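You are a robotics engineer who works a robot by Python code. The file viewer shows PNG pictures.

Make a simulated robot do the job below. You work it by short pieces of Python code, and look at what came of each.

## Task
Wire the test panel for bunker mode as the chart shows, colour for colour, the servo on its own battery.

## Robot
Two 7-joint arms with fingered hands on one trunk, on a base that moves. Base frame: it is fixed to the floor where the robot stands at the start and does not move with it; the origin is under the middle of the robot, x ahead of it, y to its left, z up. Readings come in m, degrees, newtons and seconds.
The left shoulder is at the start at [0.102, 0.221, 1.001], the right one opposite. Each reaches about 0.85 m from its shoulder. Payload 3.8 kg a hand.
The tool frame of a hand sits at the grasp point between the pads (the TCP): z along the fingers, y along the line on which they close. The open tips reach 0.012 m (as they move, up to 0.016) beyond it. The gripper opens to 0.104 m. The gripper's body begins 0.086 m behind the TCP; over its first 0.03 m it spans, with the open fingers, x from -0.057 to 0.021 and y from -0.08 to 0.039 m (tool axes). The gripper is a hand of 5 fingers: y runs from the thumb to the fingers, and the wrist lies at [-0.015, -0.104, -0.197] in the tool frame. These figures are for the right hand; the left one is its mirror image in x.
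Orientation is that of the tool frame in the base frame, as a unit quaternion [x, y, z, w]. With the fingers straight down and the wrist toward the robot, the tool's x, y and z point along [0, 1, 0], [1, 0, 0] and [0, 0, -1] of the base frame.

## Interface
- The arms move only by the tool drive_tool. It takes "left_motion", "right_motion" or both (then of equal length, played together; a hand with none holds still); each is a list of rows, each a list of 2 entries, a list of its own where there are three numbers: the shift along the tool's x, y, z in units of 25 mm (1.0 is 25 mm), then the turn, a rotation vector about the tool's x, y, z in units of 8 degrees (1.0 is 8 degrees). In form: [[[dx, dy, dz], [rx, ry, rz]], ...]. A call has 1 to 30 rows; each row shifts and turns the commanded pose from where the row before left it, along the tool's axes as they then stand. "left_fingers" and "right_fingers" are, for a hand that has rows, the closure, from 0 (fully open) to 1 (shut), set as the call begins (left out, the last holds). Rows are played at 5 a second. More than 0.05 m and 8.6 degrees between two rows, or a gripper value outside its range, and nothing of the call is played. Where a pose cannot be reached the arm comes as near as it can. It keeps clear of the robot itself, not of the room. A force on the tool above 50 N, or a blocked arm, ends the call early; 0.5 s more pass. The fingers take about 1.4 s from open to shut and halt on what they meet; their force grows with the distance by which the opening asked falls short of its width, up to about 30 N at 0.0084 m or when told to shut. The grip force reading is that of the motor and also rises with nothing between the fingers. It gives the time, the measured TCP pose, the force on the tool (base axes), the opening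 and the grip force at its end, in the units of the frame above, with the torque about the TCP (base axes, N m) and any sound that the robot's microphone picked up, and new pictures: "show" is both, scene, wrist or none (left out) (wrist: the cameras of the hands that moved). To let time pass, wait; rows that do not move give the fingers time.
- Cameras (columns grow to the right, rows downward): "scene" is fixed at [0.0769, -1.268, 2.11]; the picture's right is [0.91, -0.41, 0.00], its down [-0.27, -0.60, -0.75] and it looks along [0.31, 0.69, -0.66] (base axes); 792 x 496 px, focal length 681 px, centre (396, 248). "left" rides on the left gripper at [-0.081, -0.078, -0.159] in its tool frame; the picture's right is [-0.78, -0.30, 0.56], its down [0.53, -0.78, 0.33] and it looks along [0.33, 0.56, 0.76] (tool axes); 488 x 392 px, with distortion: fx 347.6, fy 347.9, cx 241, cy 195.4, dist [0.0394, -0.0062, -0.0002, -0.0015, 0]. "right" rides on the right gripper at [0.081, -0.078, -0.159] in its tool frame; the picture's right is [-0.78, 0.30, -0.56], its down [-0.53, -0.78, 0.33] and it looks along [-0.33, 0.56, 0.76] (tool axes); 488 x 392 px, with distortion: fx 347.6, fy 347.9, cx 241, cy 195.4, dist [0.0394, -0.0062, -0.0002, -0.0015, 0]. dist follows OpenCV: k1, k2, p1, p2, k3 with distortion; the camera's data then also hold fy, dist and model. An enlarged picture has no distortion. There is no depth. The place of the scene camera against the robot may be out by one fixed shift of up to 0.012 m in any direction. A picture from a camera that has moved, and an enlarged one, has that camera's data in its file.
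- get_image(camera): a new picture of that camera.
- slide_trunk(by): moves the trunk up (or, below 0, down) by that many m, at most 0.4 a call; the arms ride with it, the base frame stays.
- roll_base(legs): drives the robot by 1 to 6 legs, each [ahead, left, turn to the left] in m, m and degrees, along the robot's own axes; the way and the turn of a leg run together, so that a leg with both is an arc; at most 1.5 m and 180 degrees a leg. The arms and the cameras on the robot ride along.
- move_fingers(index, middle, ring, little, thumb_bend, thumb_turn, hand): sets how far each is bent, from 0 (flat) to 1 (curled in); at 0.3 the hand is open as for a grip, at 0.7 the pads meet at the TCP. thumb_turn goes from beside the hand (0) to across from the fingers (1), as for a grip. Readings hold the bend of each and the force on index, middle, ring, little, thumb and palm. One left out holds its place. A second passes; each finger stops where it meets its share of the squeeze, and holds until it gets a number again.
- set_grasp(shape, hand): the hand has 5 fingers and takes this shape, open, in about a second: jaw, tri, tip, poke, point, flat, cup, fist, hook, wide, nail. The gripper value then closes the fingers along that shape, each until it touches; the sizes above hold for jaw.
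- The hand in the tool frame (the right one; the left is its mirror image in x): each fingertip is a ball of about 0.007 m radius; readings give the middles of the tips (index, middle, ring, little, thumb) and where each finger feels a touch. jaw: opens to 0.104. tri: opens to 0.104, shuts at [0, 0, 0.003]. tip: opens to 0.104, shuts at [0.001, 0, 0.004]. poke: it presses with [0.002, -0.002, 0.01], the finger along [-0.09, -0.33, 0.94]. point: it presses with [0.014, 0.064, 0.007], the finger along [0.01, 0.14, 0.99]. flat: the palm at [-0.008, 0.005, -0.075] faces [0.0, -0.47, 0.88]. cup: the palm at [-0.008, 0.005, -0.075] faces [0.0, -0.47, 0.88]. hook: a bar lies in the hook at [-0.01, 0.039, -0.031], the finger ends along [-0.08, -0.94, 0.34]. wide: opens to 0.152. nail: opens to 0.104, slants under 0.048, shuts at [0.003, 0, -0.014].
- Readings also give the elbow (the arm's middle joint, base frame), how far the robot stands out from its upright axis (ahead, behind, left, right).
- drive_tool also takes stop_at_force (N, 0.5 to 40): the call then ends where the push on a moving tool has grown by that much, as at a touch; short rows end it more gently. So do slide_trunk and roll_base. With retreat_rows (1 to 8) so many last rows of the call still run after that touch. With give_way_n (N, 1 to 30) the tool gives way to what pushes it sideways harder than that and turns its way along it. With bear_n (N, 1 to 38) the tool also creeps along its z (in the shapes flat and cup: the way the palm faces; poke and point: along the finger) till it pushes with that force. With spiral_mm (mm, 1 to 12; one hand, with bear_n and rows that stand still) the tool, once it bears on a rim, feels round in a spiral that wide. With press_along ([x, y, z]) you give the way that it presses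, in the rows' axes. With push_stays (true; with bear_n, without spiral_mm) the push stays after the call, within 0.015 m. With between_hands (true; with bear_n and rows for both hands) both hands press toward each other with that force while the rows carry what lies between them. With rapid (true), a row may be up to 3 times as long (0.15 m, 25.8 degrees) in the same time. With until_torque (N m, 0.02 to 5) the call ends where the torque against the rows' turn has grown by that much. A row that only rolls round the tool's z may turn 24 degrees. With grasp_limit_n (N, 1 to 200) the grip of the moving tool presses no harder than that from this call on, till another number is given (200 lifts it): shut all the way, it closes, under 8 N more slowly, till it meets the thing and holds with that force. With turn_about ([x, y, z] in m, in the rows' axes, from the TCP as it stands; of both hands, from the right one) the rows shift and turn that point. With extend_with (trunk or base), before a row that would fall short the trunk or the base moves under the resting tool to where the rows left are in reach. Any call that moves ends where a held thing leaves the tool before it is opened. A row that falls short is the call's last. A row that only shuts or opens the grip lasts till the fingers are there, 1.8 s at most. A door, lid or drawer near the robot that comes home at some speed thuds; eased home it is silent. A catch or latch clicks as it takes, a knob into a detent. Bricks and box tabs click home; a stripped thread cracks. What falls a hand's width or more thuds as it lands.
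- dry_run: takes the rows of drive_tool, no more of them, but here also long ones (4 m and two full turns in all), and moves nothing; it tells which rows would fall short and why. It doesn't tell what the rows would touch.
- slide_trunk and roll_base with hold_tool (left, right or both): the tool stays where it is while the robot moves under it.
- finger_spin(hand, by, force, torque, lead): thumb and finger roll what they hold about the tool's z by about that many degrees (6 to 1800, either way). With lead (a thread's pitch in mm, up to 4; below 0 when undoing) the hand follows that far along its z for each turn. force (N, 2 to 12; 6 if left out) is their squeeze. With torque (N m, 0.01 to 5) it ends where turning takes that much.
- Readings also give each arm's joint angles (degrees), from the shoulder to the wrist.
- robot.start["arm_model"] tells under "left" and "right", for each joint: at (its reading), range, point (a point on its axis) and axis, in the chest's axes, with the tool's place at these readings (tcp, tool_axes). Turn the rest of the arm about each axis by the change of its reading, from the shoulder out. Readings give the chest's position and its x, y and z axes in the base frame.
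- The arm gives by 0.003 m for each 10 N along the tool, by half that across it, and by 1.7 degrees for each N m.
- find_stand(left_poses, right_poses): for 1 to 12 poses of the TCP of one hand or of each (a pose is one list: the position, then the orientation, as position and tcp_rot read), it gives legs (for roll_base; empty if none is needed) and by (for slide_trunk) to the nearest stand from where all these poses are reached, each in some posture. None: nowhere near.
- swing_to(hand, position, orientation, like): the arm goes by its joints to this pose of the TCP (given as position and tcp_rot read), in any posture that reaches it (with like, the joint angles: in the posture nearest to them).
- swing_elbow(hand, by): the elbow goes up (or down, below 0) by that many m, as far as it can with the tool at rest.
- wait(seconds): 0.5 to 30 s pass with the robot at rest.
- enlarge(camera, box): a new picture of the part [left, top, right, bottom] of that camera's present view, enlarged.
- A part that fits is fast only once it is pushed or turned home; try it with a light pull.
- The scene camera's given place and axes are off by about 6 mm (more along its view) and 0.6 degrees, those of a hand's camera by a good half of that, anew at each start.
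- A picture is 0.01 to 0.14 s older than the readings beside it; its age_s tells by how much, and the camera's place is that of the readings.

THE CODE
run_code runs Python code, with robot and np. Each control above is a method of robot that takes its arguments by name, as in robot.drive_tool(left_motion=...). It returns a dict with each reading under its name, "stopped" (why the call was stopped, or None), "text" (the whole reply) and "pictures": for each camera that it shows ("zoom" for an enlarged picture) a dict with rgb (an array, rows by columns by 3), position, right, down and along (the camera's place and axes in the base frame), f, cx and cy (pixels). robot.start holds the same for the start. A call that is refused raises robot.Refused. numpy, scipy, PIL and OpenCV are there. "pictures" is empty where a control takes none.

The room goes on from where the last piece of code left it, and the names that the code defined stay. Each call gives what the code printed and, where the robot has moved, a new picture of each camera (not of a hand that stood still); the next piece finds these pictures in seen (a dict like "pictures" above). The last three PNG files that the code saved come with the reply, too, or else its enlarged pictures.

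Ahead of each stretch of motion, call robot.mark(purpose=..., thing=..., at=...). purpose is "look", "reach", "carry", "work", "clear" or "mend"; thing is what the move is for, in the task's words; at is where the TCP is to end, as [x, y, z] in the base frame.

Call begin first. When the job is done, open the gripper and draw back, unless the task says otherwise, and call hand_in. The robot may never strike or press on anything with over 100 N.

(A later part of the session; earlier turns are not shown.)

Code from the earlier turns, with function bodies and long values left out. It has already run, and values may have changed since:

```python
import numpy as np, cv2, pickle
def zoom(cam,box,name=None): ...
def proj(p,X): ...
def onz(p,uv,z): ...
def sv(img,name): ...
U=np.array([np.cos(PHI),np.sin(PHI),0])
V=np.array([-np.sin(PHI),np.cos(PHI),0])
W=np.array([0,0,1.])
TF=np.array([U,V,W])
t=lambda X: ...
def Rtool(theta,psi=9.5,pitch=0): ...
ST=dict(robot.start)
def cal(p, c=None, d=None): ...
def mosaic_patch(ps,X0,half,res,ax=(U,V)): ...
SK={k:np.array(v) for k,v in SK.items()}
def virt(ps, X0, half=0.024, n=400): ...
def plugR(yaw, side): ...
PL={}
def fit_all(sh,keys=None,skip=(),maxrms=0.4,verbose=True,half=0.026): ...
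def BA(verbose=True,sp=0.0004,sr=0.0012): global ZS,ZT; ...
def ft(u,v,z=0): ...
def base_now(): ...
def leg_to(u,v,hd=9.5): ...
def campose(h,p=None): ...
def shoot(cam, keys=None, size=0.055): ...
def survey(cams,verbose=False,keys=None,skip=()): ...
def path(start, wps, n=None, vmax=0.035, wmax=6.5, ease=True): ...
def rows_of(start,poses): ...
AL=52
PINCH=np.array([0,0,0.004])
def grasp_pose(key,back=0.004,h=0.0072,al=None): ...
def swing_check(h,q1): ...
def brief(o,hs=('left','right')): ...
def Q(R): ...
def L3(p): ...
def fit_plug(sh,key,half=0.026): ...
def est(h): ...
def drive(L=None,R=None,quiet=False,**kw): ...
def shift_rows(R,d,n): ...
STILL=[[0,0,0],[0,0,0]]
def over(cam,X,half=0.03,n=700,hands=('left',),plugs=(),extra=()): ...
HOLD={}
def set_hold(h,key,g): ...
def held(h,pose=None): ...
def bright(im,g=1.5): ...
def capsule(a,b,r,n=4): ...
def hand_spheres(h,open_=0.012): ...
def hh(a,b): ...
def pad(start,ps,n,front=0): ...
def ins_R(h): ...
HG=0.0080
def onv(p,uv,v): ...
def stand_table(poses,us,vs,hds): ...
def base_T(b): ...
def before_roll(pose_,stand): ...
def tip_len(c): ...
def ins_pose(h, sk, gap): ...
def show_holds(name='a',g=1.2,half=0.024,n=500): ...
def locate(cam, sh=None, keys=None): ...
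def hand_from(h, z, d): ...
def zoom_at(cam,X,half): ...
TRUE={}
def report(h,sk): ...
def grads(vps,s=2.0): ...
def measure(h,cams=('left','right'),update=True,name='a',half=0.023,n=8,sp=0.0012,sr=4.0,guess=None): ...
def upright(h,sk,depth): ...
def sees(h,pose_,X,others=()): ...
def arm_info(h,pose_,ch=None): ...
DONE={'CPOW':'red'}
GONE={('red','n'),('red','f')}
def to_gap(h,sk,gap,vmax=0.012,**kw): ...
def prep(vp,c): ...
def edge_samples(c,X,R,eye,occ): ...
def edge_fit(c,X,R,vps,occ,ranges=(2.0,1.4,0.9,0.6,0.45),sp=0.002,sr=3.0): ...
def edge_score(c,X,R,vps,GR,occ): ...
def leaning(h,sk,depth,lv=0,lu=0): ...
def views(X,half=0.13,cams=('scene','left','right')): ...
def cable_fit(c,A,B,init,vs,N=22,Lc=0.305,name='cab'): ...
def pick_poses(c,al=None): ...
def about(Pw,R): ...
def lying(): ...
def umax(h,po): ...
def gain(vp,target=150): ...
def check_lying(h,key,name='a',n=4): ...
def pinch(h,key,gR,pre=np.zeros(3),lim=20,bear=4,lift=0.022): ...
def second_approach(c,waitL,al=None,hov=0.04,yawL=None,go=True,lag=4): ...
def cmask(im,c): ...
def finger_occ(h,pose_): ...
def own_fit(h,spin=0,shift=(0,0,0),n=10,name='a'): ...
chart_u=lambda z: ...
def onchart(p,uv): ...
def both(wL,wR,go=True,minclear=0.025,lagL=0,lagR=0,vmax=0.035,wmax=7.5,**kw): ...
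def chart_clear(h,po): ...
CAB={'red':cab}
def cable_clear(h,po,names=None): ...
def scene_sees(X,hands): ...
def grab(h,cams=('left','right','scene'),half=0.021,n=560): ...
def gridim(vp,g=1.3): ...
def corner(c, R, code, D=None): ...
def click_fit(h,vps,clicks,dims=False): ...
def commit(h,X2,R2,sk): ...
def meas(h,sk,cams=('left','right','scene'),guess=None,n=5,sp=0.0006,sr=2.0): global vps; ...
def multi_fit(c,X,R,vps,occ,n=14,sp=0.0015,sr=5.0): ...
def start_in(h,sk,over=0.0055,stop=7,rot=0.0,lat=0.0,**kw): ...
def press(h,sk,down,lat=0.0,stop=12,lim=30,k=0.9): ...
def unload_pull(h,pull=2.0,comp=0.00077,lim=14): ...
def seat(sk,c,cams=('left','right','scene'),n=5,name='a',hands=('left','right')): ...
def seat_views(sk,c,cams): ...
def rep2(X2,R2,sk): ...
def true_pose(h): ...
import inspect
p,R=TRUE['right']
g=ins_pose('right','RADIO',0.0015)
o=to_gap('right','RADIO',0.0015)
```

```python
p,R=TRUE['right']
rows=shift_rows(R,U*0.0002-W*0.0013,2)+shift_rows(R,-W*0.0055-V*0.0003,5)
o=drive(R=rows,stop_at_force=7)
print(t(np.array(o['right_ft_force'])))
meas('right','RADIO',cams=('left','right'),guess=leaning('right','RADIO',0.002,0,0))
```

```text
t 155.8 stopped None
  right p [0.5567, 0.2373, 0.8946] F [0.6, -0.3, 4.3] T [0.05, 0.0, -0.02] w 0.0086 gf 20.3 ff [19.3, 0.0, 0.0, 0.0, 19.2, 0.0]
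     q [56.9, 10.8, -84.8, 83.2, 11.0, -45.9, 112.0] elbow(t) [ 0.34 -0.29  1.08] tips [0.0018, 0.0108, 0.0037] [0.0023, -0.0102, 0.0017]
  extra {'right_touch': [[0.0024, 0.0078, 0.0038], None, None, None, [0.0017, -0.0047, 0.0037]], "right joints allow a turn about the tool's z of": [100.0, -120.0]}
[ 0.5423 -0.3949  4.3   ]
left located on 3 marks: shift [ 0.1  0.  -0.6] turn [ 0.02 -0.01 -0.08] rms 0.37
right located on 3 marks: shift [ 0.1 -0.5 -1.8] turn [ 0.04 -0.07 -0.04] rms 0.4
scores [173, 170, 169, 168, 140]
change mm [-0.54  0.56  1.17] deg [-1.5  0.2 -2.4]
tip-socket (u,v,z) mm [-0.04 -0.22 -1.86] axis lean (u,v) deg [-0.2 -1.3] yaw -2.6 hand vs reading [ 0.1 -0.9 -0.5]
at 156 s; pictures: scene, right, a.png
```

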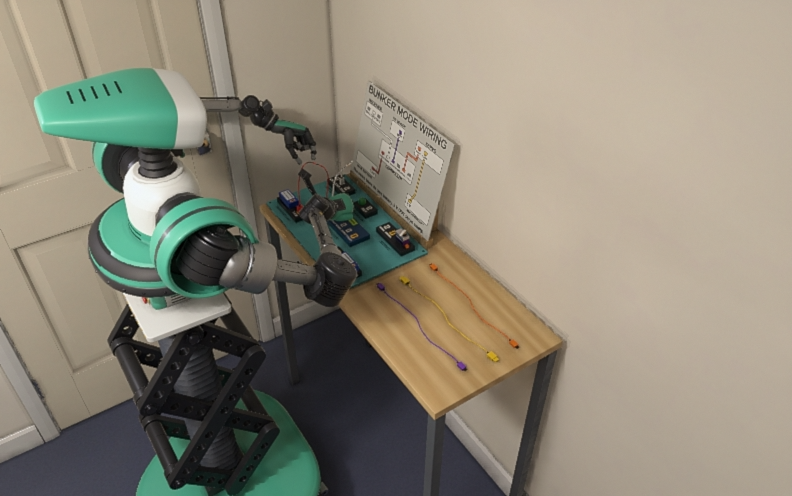

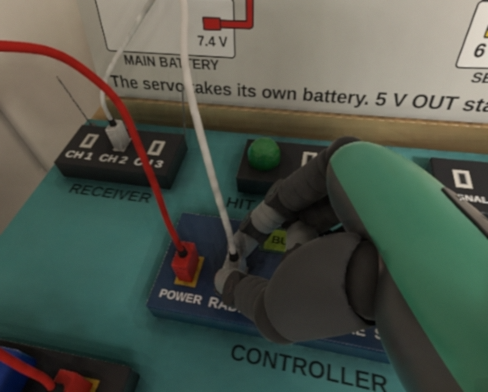

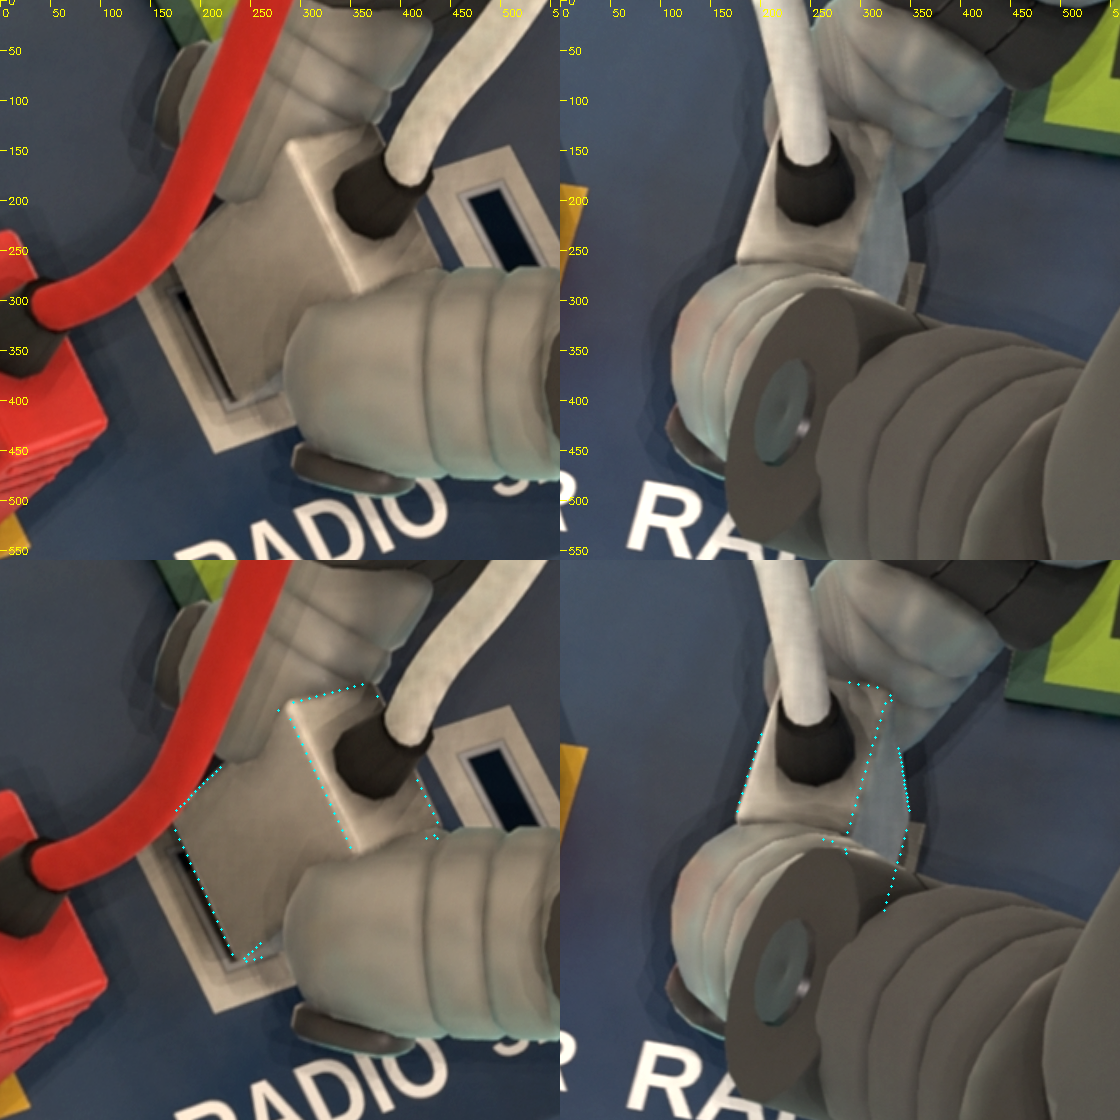

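```python
o=press('right','RADIO',0.012,lat=-0.05,stop=10,lim=24)
print(t(np.array(o['right_ft_force'])))
meas('right','RADIO',cams=('left','right'),guess=leaning('right','RADIO',0.0058,0,0))
```

```text
t 158.7 stopped None
  right p [0.5581, 0.2369, 0.891] F [0.0, -1.9, 13.6] T [0.04, -0.03, 0.04] w 0.0089 gf 24.4 ff [24.7, 0.0, 0.0, 0.0, 24.8, 0.0]
     q [56.0, 10.7, -84.7, 82.2, 9.8, -44.6, 112.2] elbow(t) [ 0.34 -0.29  1.08] tips [0.0016, 0.0114, 0.0027] [0.0028, -0.0105, 0.0035]
  extra {'right_touch': [[0.0023, 0.0062, 0.0025], None, None, None, [0.0031, -0.0062, 0.0026]], "right joints allow a turn about the tool's z of": [100.0, -110.0], 'heard': 'snap'}
[-0.3136 -1.8739 13.6   ]
left located on 3 marks: shift [ 0.2 -0.1  0.2] turn [-0.01 -0.03 -0.05] rms 0.24
right located on 3 marks: shift [ 0.   0.  -0.4] turn [ 0.01 -0.05  0.  ] rms 0.4
scores [159, 159, 159, 159, 109]
change mm [-0.4   0.27  1.46] deg [ 0.1  0.9 -2.9]
tip-socket (u,v,z) mm [-0.34 -0.32 -6.31] axis lean (u,v) deg [-0.9 -0.8] yaw -5.4 hand vs reading [-0.2 -0.4 -0.2]
at 159 s; pictures: scene, right, a.png
```

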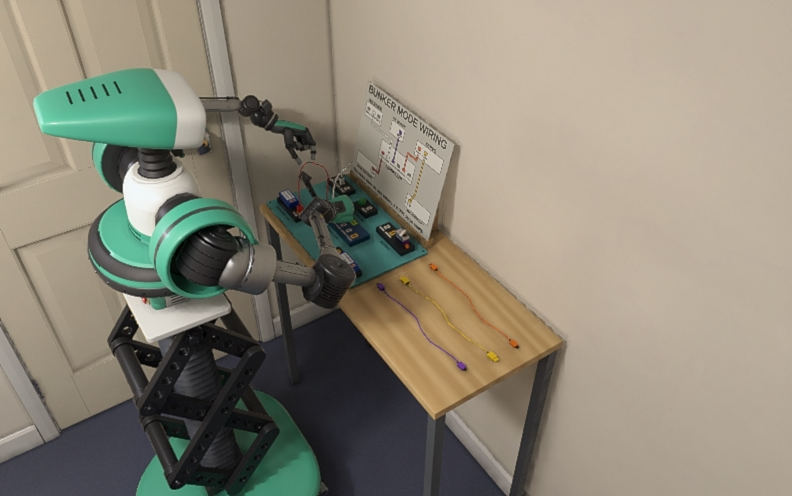

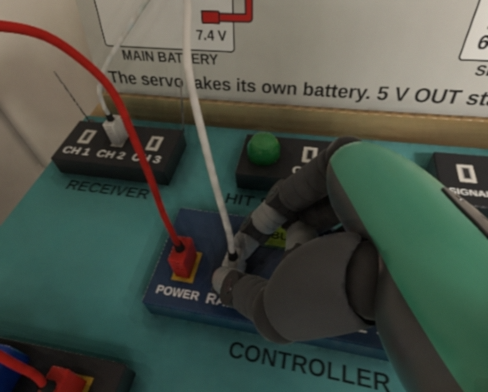

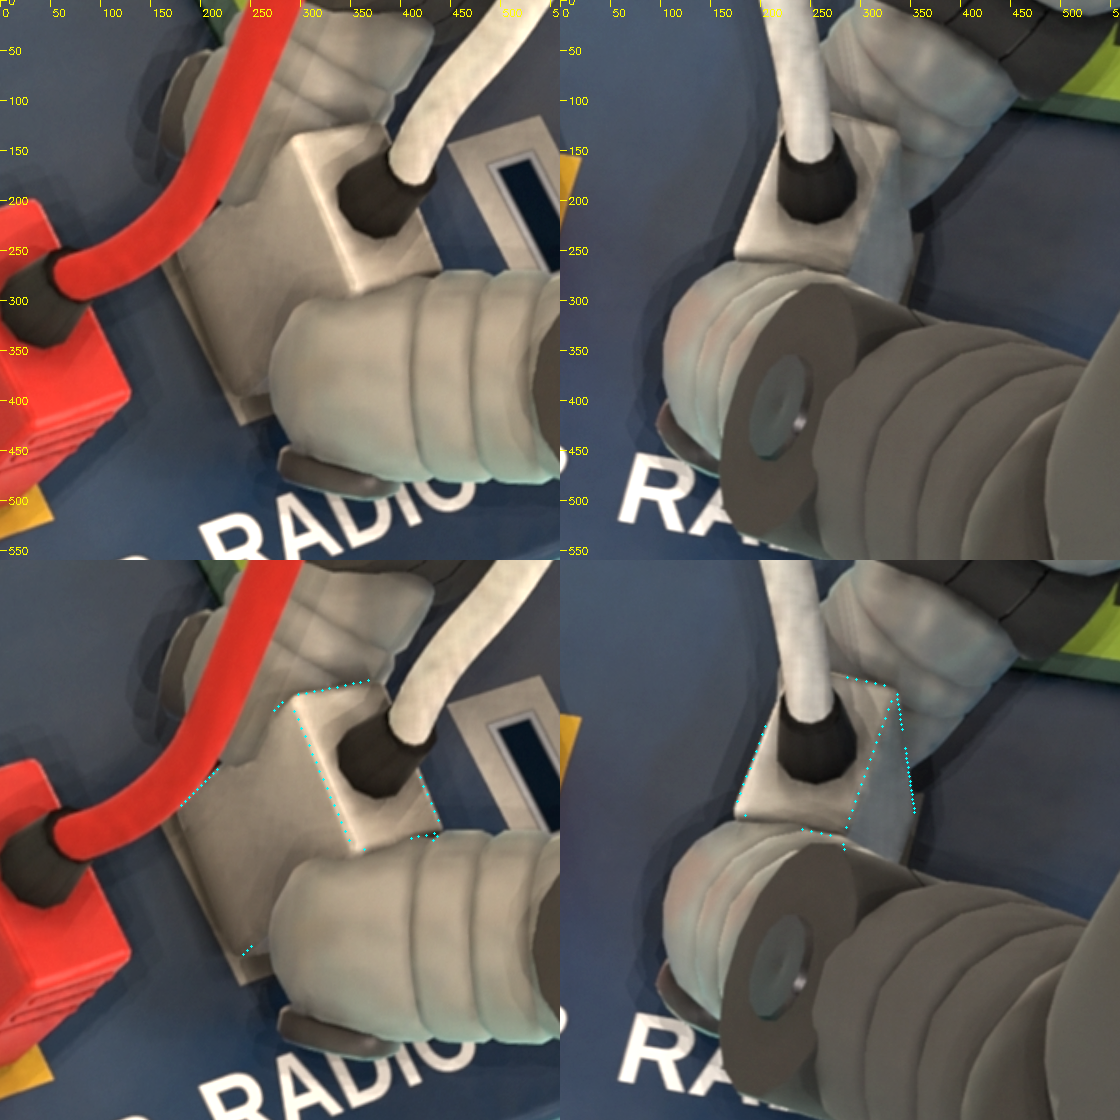

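```python
def unload(h,keep=0.7,comp=0.00077,lim=14):
    F=np.array(ST[h+'_ft_force']); d=np.array([F[0]*0.0002,F[1]*0.0002,max(0,F[2]-keep)*comp])
    n=max(2,int(np.ceil(np.linalg.norm(d)/0.004))); rows=shift_rows(TRUE[h][1],d,n)+[STILL]
    return drive(**{h[0].upper():rows},grasp_limit_n=lim)
robot.mark(purpose='clear',thing='white plug in the RADIO socket',at=[float(a) for a in TRUE['right'][0]+W*0.004])
o=unload('right')
o=drive(R=[STILL]*2,right_fingers=0.73)
seat('RADIO','white',cams=('left','right'))
```

```text
t 159.9 stopped None
  right p [0.5575, 0.2369, 0.8926] F [-0.4, 0.4, 2.6] T [0.01, 0.06, 0.07] w 0.0089 gf 14.8 ff [14.5, 0.0, 0.0, 0.1, 14.2, 0.1]
     q [57.5, 10.8, -85.7, 82.9, 11.1, -45.6, 112.7] elbow(t) [ 0.35 -0.29  1.08] tips [0.0012, 0.0108, 0.003] [0.0007, -0.011, 0.003]
  extra {'right_touch': [[0.0014, 0.0066, 0.0024], None, None, None, [0.0004, -0.0055, 0.0032]], "right joints allow a turn about the tool's z of": [100.0, -120.0]}
t 161.7 stopped None
  right p [0.557, 0.2362, 0.8924] F [-0.1, 0.6, -0.3] T [-0.02, 0.01, 0.0] w 0.0294 gf 0.0 ff [0.0, 0.0, 0.0, 0.1, 0.0, 0.1]
     q [57.4, 10.8, -85.7, 82.8, 11.0, -45.6, 112.8] elbow(t) [ 0.34 -0.29  1.08] tips [-0.0005, 0.0222, 0.0043] [-0.0001, -0.0225, 0.0026]
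  extra {'left_mean force': [-0.11, 0.16, -0.04], 'right_mean force': [-0.01, 0.08, 0.78], "right joints allow a turn about the tool's z of": [100.0, -120.0]}
left located on 3 marks: shift [-0.1 -1.1 -1.4] turn [0.03 0.   0.  ] rms 0.45
right located on 3 marks: shift [-0.  -0.3 -0.9] turn [ 0.03 -0.07 -0.01] rms 0.43
scores [302, 275, 275, 274, 273]
RADIO white body bottom over socket (u,v,z) mm [-0.25 -0.1   0.1 ] lean [-0.3 -0.1] yaw -5.0
at 162 s; pictures: scene, right, a.png
```

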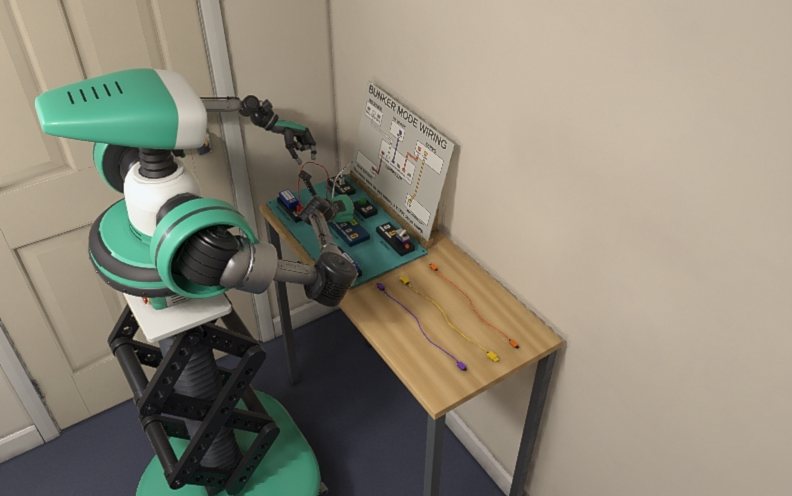

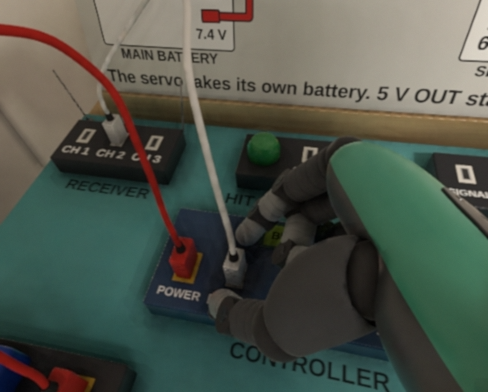

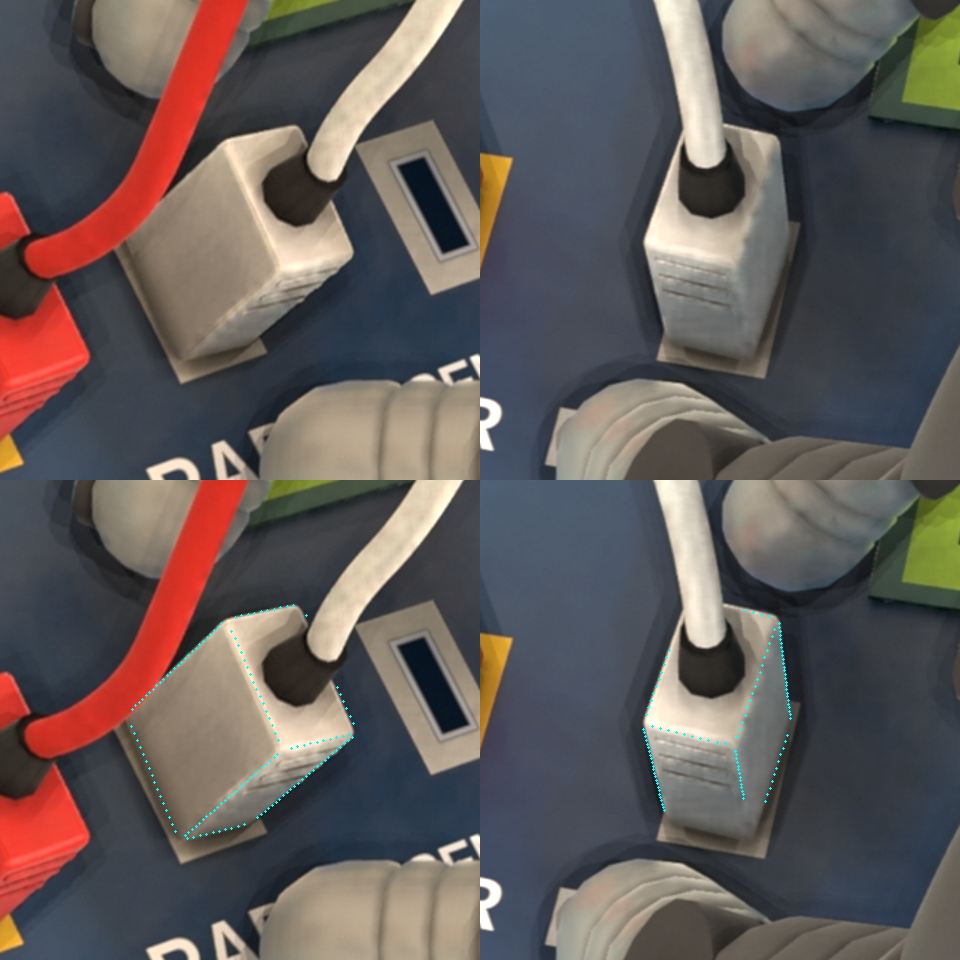

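```python
del HOLD['right']; DONE['RADIO']='white'; print(DONE,GONE,HOLD)
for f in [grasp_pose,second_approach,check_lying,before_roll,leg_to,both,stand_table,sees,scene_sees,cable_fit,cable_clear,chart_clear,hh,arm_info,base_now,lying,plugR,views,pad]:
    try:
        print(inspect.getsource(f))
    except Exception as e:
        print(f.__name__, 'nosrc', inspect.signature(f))
print(AL,HG)
```

```text
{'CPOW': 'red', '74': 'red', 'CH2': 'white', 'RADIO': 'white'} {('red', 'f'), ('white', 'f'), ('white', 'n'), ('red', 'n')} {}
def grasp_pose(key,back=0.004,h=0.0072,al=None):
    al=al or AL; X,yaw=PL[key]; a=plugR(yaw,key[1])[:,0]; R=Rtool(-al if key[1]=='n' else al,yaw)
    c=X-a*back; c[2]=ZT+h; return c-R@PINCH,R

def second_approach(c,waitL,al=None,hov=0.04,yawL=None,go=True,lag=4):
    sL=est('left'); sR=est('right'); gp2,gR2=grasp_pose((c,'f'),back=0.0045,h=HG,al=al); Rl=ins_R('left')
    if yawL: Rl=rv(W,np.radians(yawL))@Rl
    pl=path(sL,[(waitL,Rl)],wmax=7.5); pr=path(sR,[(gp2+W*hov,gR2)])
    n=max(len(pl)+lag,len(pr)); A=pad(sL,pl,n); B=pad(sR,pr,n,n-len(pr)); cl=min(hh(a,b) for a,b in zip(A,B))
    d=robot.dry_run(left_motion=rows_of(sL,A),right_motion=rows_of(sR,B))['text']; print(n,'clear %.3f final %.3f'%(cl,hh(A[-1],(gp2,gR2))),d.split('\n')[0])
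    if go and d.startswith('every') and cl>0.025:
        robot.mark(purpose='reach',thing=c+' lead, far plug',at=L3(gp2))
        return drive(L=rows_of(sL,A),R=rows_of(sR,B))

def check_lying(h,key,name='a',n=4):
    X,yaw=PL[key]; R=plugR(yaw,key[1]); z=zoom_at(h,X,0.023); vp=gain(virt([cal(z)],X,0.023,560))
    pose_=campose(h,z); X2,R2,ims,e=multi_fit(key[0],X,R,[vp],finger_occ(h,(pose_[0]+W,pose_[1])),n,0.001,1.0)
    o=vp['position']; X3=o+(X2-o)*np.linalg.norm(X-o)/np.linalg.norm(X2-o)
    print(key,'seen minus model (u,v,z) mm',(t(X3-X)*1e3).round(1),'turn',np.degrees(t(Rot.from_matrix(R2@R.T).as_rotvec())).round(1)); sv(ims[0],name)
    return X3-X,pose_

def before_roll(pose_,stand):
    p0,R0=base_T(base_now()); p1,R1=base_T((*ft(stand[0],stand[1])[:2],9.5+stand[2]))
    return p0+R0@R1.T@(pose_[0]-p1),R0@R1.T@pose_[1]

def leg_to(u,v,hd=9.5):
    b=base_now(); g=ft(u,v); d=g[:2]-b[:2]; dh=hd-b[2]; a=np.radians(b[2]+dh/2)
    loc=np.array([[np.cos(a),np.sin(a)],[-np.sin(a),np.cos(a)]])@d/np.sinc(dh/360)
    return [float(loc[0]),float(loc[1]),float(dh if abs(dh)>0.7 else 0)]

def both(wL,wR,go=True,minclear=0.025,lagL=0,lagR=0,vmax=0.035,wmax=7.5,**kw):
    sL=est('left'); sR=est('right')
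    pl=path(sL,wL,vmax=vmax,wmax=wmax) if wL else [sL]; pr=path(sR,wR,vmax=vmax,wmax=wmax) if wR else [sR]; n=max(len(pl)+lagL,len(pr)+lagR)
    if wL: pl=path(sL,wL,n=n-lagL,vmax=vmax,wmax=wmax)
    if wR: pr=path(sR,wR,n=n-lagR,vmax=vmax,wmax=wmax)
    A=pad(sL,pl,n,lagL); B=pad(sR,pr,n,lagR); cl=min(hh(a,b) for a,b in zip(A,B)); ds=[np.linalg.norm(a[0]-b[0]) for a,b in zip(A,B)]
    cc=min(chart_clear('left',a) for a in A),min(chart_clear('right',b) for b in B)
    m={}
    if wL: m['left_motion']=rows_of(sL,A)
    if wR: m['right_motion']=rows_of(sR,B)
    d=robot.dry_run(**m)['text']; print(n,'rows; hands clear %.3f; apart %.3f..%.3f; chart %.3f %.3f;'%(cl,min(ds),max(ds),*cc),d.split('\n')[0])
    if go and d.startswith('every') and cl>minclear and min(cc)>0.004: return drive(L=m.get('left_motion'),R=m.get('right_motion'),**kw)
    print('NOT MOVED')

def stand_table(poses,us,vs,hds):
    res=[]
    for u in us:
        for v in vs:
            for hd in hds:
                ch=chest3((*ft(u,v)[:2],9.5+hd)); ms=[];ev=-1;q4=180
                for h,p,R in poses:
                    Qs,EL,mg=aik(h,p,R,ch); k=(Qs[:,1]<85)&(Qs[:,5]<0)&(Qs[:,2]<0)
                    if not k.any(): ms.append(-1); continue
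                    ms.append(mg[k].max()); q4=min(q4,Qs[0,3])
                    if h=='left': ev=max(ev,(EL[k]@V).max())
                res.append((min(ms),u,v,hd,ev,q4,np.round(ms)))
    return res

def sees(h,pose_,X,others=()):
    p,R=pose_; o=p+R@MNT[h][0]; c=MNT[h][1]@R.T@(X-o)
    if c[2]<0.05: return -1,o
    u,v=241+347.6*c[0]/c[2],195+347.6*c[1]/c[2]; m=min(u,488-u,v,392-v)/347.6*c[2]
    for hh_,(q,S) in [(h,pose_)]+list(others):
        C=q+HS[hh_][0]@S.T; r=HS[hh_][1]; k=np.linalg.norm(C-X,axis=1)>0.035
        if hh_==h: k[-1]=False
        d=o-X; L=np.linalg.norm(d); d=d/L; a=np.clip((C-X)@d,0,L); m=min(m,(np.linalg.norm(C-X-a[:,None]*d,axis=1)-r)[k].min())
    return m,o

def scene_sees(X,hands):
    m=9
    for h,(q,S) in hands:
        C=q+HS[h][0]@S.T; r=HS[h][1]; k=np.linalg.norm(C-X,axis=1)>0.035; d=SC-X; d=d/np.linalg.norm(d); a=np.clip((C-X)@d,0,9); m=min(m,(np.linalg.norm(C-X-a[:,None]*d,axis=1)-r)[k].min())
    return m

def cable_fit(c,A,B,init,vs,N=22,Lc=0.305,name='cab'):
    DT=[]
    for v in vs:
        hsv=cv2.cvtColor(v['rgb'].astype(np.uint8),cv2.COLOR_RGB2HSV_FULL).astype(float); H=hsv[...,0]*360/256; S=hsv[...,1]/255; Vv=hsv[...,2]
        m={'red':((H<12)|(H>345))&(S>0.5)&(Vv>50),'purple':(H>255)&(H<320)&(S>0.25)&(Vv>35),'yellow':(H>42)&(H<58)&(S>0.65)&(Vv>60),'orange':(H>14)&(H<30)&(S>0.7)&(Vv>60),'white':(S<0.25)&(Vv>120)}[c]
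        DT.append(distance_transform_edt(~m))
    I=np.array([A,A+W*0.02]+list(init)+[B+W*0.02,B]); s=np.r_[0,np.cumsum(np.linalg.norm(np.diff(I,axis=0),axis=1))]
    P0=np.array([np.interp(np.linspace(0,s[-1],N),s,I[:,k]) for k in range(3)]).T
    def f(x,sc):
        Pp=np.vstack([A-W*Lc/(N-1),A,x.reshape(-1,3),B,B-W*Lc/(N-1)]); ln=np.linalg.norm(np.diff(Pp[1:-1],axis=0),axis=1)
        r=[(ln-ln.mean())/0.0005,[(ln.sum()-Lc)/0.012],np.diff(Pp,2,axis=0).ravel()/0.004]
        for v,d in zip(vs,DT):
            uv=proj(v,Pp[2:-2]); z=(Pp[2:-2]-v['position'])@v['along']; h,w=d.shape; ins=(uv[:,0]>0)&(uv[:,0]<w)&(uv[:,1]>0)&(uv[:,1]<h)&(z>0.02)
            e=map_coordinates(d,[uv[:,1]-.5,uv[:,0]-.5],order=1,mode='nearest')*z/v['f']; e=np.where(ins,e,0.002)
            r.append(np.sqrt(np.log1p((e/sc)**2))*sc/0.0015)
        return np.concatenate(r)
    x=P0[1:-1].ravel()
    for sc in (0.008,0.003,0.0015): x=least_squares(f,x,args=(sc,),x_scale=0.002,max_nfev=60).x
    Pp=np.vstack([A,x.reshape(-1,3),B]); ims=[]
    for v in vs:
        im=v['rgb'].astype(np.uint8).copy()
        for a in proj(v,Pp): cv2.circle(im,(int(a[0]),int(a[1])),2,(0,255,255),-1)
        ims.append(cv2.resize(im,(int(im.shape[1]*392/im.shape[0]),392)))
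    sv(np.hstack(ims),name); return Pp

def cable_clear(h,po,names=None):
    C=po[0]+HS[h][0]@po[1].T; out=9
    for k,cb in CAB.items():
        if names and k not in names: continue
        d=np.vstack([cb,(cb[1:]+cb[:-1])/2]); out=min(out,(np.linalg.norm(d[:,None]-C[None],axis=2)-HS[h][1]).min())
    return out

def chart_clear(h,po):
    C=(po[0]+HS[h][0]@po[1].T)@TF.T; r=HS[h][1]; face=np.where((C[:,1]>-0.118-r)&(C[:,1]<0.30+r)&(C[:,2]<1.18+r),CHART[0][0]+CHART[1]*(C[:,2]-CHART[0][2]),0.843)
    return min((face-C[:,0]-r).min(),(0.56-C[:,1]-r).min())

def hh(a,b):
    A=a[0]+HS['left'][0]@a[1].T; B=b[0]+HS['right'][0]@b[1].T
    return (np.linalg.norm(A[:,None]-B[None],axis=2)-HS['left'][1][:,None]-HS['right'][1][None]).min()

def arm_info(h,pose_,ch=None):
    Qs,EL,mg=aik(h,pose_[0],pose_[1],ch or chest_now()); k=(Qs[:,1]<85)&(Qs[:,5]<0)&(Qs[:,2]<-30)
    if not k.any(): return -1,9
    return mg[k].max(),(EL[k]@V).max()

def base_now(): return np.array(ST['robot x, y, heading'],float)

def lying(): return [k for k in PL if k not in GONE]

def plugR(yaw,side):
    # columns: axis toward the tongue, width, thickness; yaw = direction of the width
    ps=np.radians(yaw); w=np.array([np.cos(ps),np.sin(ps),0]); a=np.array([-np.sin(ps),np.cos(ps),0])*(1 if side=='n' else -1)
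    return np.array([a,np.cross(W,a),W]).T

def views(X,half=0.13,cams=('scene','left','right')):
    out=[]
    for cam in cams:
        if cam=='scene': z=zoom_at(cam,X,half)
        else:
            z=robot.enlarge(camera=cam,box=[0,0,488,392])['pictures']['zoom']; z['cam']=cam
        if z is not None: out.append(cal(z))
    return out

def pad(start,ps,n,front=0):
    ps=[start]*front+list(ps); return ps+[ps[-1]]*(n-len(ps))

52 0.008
at 162 s; pictures: none, as the robot has not moved
```

```python
print([ (k,t(v[[0,-1]]).round(3) if False else (v@TF.T)[[0,-1]].round(3)) for k,v in CAB.items()])
vs=views(ft(0.62,0.2,0.95))
old=CAB['white']
CAB['white']=cable_fit('white',old[0],old[-1],list(old[3:-3]),vs,name='a')
print((CAB['white']@TF.T).round(3)[::2])
old=CAB['red']
CAB['red']=cable_fit('red',old[0],old[-1],list(old[3:-3]),vs,name='b')
print((CAB['red']@TF.T).round(3)[::2])
for k in lying(): print(k,t(PL[k][0]).round(4),PL[k][1])
print(PINCH, t(base_now()*[1,1,0]))
```

```text
[('red', array([[0.588, 0.174, 0.902],
       [0.512, 0.207, 0.902]])), ('white', array([[0.688, 0.263, 0.903],
       [0.587, 0.144, 0.903]]))]
[[0.688 0.263 0.903]
 [0.693 0.256 0.931]
 [0.7   0.239 0.955]
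 [0.705 0.218 0.977]
 [0.704 0.195 0.996]
 [0.682 0.178 1.006]
 [0.653 0.169 1.004]
 [0.625 0.162 0.995]
 [0.603 0.155 0.975]
 [0.593 0.149 0.948]
 [0.589 0.144 0.918]]
[[0.588 0.174 0.902]
 [0.589 0.175 0.931]
 [0.596 0.178 0.959]
 [0.6   0.184 0.986]
 [0.592 0.194 1.012]
 [0.572 0.208 1.027]
 [0.548 0.22  1.022]
 [0.531 0.223 1.   ]
 [0.522 0.22  0.972]
 [0.518 0.215 0.944]
 [0.513 0.209 0.916]]
('orange', 'n') [ 0.7121 -0.1881  0.854 ] 9.67363009340935
('orange', 'f') [ 0.7114 -0.5184  0.854 ] 9.423244877585397
('yellow', 'n') [ 0.617  -0.1893  0.8545] 14.12891441392998
('yellow', 'f') [ 0.6415 -0.519   0.8545] 13.831602673735134
('purple', 'n') [ 0.5501 -0.1722  0.854 ] 11.963657952104278
('purple', 'f') [ 0.563  -0.5031  0.854 ] 11.81304497793834
[0.    0.    0.004] [ 0.0865 -0.0441  0.    ]
at 162 s; pictures: a.png, b.png
```

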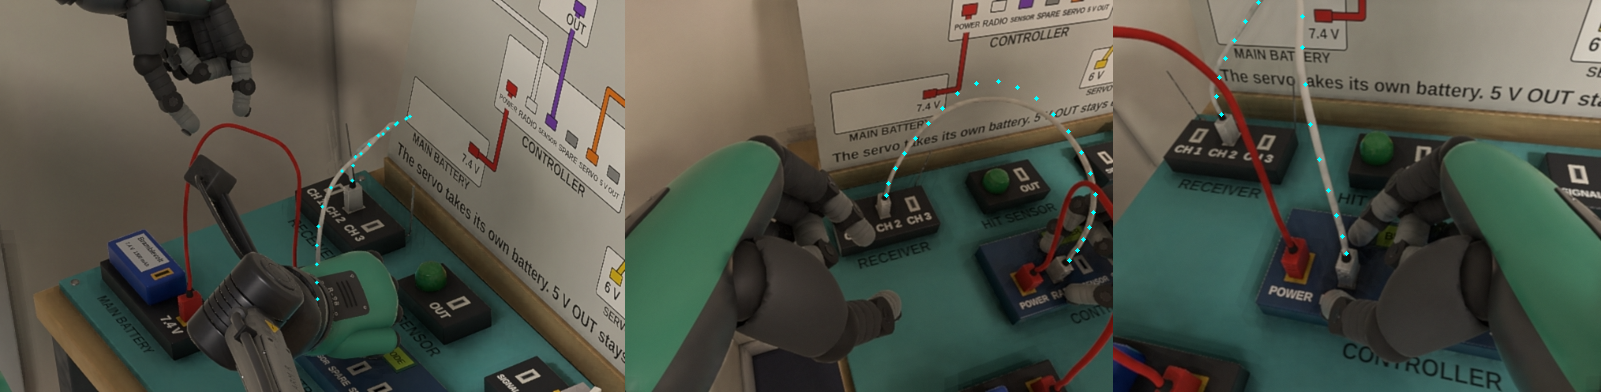

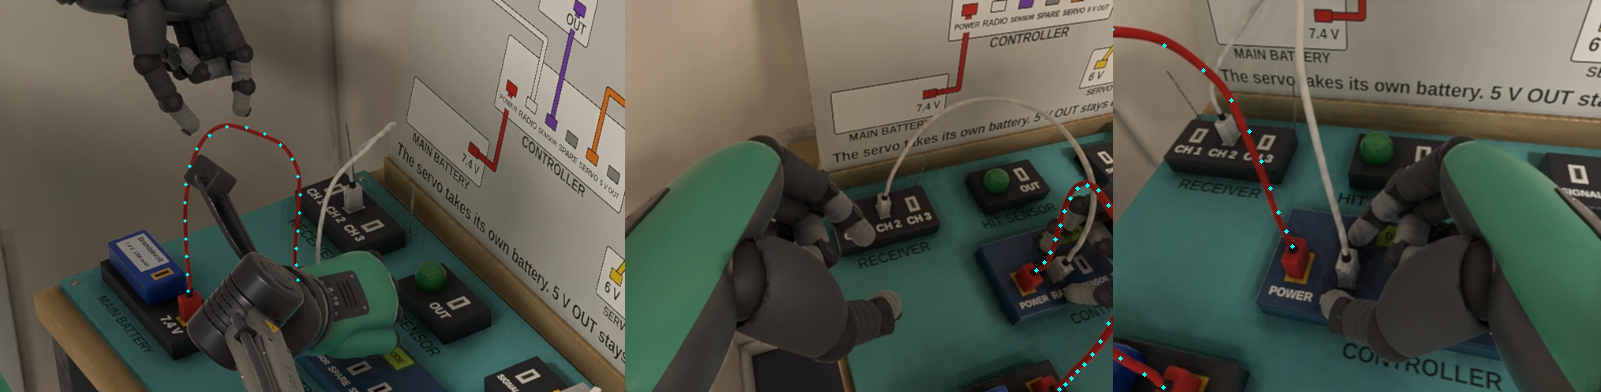

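```python
def sock_pose(h,sk,th,yaw=9.5):
    R=Rtool(th,yaw); return SK[sk]+W*0.0150-R@PINCH,R
for th in (38,25,15,10,5,0,-5):
    po=sock_pose('left','OUT',th)
    print(th,'white %.3f red %.3f chart %.3f'%(cable_clear('left',po,['white']),cable_clear('left',po,['red']),chart_clear('left',po)))
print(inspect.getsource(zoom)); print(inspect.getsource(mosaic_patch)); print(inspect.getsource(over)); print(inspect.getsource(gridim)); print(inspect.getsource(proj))
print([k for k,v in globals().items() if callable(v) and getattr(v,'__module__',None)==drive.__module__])
z=zoom_at('scene',ft(0.62,-0.10,0.87),0.11); zc=cal(z); sv(gridim(dict(rgb=cv2.resize(zc['rgb'],None,fx=1.5,fy=1.5))) if False else zc['rgb'],'a'); print(zc['rgb'].shape)
```

```text
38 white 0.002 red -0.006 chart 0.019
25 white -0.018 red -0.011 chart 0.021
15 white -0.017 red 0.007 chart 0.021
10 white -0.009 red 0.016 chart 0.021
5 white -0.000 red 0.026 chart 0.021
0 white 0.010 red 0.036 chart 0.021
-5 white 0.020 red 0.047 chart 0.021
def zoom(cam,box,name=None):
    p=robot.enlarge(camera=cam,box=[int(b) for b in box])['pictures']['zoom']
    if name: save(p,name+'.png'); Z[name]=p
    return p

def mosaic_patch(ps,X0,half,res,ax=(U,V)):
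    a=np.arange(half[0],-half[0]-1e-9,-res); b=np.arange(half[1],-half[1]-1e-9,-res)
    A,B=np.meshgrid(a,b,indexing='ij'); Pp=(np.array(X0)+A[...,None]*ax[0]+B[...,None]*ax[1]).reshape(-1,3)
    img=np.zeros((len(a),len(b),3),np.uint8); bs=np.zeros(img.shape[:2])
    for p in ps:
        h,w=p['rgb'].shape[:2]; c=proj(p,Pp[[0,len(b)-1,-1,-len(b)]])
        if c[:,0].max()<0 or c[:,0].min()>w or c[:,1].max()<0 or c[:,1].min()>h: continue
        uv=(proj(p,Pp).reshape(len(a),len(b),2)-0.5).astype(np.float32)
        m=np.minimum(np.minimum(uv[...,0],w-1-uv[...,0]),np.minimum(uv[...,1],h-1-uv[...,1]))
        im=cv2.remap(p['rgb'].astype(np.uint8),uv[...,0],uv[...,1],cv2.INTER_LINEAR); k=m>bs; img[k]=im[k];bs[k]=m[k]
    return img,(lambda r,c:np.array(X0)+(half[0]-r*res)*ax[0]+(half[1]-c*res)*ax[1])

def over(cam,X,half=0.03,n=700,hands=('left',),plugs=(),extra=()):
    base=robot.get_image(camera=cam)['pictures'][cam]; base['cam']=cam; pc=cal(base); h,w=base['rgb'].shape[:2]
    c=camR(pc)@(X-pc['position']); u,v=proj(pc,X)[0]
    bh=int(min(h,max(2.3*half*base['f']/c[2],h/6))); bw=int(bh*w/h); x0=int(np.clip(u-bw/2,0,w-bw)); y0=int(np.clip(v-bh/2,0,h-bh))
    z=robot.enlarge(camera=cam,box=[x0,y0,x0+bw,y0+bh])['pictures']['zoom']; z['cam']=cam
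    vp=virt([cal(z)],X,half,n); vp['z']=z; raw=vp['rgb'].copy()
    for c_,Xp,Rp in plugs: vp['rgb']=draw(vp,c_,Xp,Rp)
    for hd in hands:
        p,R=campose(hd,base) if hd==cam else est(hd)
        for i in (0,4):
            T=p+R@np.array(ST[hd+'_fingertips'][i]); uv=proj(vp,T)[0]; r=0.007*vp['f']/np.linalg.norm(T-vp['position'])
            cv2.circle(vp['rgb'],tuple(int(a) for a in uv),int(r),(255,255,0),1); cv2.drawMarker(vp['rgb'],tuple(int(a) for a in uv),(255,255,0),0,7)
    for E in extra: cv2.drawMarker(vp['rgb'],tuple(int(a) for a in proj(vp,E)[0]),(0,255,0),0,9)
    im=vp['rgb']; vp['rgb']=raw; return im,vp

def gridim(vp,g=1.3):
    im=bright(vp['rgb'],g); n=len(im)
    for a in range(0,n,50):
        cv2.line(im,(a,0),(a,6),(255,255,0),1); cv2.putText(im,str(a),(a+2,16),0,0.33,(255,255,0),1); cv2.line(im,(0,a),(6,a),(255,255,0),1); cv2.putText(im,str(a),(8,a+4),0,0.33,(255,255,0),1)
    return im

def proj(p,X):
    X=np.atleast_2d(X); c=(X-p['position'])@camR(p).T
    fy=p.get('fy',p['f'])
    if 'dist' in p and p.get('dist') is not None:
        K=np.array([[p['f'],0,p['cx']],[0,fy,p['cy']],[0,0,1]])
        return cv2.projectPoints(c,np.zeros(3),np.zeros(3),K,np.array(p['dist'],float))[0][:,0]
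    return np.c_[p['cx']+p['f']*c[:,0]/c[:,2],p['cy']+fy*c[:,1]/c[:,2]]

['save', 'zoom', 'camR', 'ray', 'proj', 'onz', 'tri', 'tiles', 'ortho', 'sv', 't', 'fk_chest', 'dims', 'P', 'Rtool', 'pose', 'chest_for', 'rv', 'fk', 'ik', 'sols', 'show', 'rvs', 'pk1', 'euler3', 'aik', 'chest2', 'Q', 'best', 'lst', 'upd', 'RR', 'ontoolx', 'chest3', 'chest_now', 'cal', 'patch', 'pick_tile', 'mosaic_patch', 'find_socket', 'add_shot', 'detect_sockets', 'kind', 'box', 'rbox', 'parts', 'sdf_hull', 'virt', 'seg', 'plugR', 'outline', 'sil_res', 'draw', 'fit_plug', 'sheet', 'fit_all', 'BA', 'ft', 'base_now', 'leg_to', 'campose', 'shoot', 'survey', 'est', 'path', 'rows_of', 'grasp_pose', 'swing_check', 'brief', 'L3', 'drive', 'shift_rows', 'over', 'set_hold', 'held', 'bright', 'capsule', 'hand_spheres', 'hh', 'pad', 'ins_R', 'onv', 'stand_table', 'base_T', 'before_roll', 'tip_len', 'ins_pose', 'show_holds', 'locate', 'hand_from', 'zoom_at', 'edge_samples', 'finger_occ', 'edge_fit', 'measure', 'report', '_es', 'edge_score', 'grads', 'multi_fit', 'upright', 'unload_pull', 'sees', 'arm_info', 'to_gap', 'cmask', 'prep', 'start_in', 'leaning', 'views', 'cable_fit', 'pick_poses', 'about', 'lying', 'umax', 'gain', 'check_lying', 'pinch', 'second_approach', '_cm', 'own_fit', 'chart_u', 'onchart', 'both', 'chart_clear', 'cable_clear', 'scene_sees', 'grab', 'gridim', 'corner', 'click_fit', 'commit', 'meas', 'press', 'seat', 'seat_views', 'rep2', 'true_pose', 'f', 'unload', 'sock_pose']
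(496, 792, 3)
at 162 s; pictures: a.png
```

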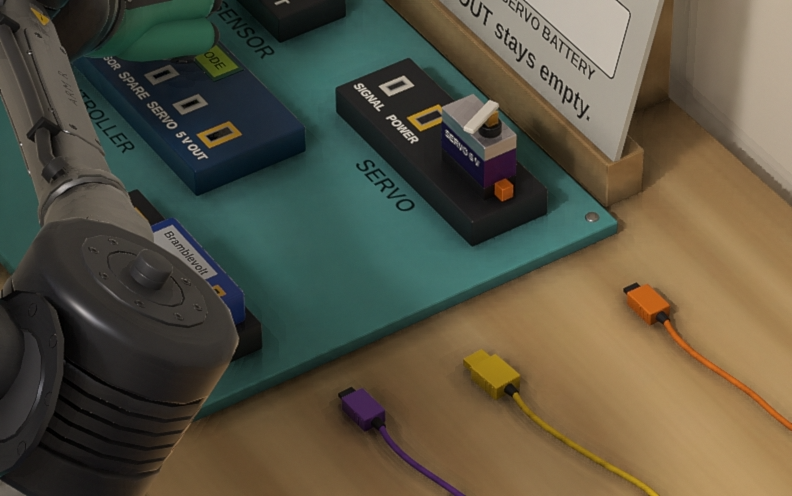

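```python
z=zoom_at('scene',ft(0.58,-0.15,0.855),0.045); vE=virt([cal(z)],ft(0.58,-0.15,0.855),0.05,800); sv(gridim(vE,1.2),'a')
z=zoom_at('scene',ft(0.69,-0.06,0.89),0.05); vS=virt([cal(z)],ft(0.69,-0.06,0.89),0.055,800); sv(gridim(vS,1.2),'b')
z=zoom_at('scene',ft(0.735,-0.135,0.855),0.03); vC=virt([cal(z)],ft(0.735,-0.135,0.855),0.03,600); sv(gridim(vC,1.2),'c')
```

```text
at 162 s; pictures: a.png, b.png, c.png
```

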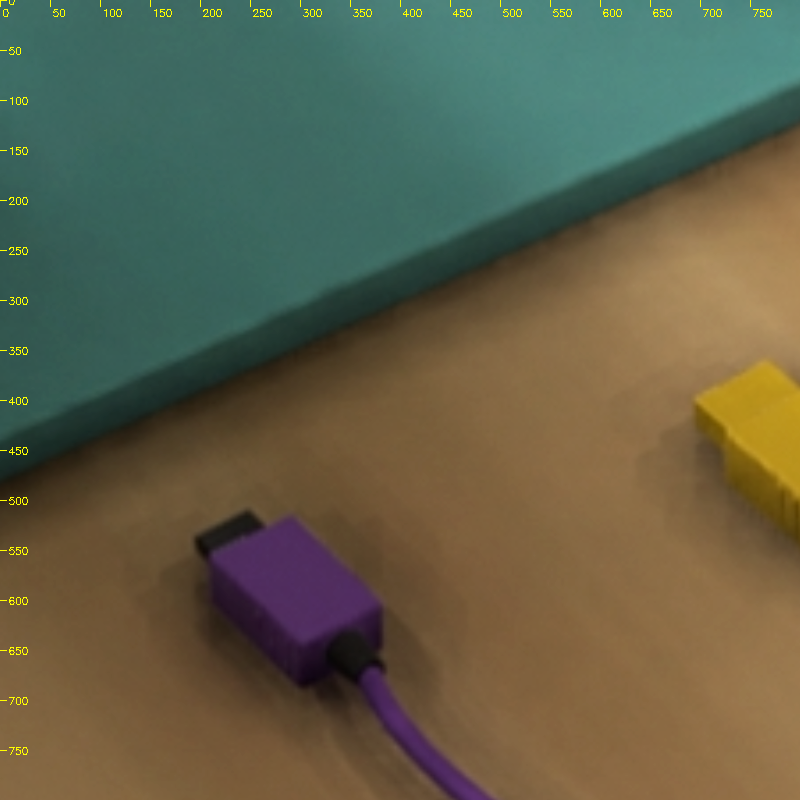

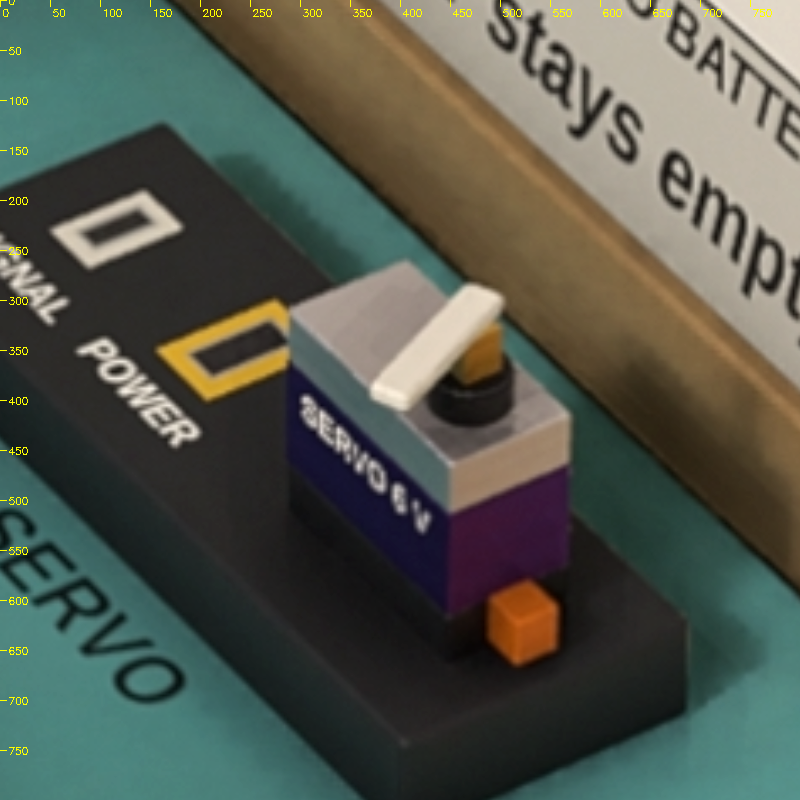

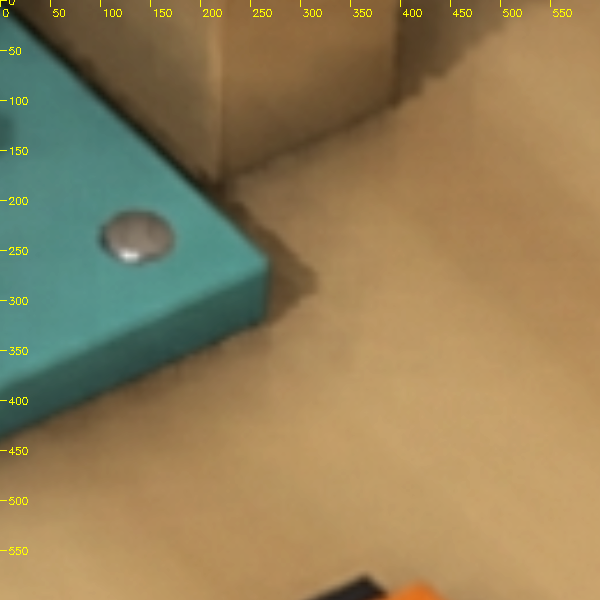

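```python
for uv in [(0,481),(400,302),(800,123)]:
    b=t(onz(vE,uv,0.850)); print('bottom',b.round(4))
vb=t(onz(vE,(400,302),0.850))[1]
for uv in [(0,436),(400,258),(800,79)]: print('top',onv(vE,uv,vb).round(4))
b=t(onz(vC,(267,320),0.85)); print('corner',b.round(4),onv(vC,(268,263),b[1]).round(4))
# servo
b=t(onz(vS,(449,657),0.877)); print('servo front right bottom',b.round(4),'top',onv(vS,(451,462),b[1]).round(4))
zt=onv(vS,(451,462),b[1])[2]
for uv in [(290,310),(408,261),(571,412)]: print(t(onz(vS,uv,zt)).round(4))
for zz in (0.915,0.92,0.925): print(zz,[t(onz(vS,uv,zz)).round(3) for uv in [(388,390),(486,288)]])
# what the pinch did in earlier picks
```

```text
bottom [ 0.5332 -0.1302  0.85  ]
bottom [ 0.5928 -0.1304  0.85  ]
bottom [ 0.654  -0.1306  0.85  ]
top [ 0.5333 -0.1304  0.8578]
top [ 0.5928 -0.1304  0.8576]
top [ 0.654  -0.1304  0.8574]
corner [ 0.7339 -0.1311  0.85  ] [ 0.7337 -0.1311  0.8577]
servo front right bottom [ 0.6737 -0.0961  0.877 ] top [ 0.6736 -0.0961  0.9117]
[ 0.6735 -0.0573  0.9117]
[ 0.6928 -0.0575  0.9117]
[ 0.693  -0.0964  0.9117]
0.915 [array([ 0.673, -0.082,  0.915]), array([ 0.696, -0.071,  0.915])]
0.92 [array([ 0.669, -0.087,  0.92 ]), array([ 0.693, -0.076,  0.92 ])]
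0.925 [array([ 0.666, -0.092,  0.925]), array([ 0.689, -0.081,  0.925])]
at 162 s; pictures: none, as the robot has not moved
```

```python
VE=-0.1304; ZE=0.8578
gp,gR=grasp_pose(('purple','n'),back=0.0045,h=HG)
gp2,gR2=grasp_pose(('purple','f'),back=0.0045,h=HG)
poses=[('left',gp,gR),('left',ft(0.55,-0.133,0.878),Rtool(2)),('left',ft(0.55,-0.15,0.93),Rtool(2)),('right',gp2,gR2),('right',gp2+V*0.1,gR2),('right',ft(0.55,-0.37,0.98),Rtool(-38))]
res=stand_table(poses,[-0.06,-0.03,0,0.03,0.06],[-0.36,-0.32,-0.28,-0.24],[0])
for r in sorted(res,key=lambda a:-a[0])[:10]: print(np.round(r[:6],2),r[6])
print()
poses=[('left',*sock_pose('left','OUT',2)),('right',*sock_pose('right','SENSOR',-38)),('right',ft(0.60,-0.08,0.95),Rtool(-38)),('left',ft(0.6,0.29,1.06),Rtool(25))]
res=stand_table(poses,[0,0.03,0.06,0.09,0.12],[-0.12,-0.08,-0.04,0,0.04],[0])
for r in sorted(res,key=lambda a:-a[0])[:10]: print(np.round(r[:6],2),r[6])
```

```text
[22.31  0.   -0.28  0.    0.12 58.28] [22. 49. 44. 33. 26. 43.]
[22.08  0.   -0.32  0.    0.11 54.51] [25. 48. 43. 29. 22. 43.]
[21.38  0.03 -0.28  0.    0.14 67.62] [21. 41. 37. 32. 23. 36.]
[21.19  0.03 -0.32  0.    0.12 64.34] [23. 41. 36. 28. 21. 36.]
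[20.59  0.06 -0.32  0.    0.13 72.44] [22. 34. 29. 28. 21. 29.]
[20.32 -0.03 -0.28  0.    0.11 46.33] [20. 56. 52. 34. 26. 51.]
[18.49  0.06 -0.28  0.    0.15 75.46] [18. 35. 30. 32. 23. 29.]
[17.74  0.03 -0.24  0.    0.15 58.88] [18. 43. 39. 36. 27. 36.]
[17.44  0.03 -0.36  0.    0.1  54.61] [25. 41. 36. 25. 17. 38.]
[16.75  0.06 -0.24  0.    0.17 67.52] [17. 36. 33. 34. 26. 30.]

[43.14  0.06  0.    0.    0.5  72.28] [52. 45. 43. 44.]
[42.03  0.03  0.    0.    0.49 61.12] [46. 42. 51. 52.]
[40.54  0.03  0.04  0.    0.52 57.67] [41. 49. 51. 48.]
[40.5   0.06  0.04  0.    0.53 69.29] [46. 52. 43. 41.]
[38.32  0.    0.    0.    0.47 46.8 ] [39. 38. 59. 60.]
[37.98  0.06 -0.04  0.    0.46 74.12] [57. 38. 44. 48.]
[36.74  0.09 -0.04  0.    0.47 83.5 ] [60. 40. 37. 41.]
[36.07  0.09  0.    0.    0.5  81.78] [56. 48. 36. 37.]
[34.96  0.03 -0.04  0.    0.45 63.21] [52. 35. 51. 56.]
[33.4   0.09  0.04  0.    0.54 79.03] [51. 47. 36. 33.]
at 162 s; pictures: none, as the robot has not moved
```

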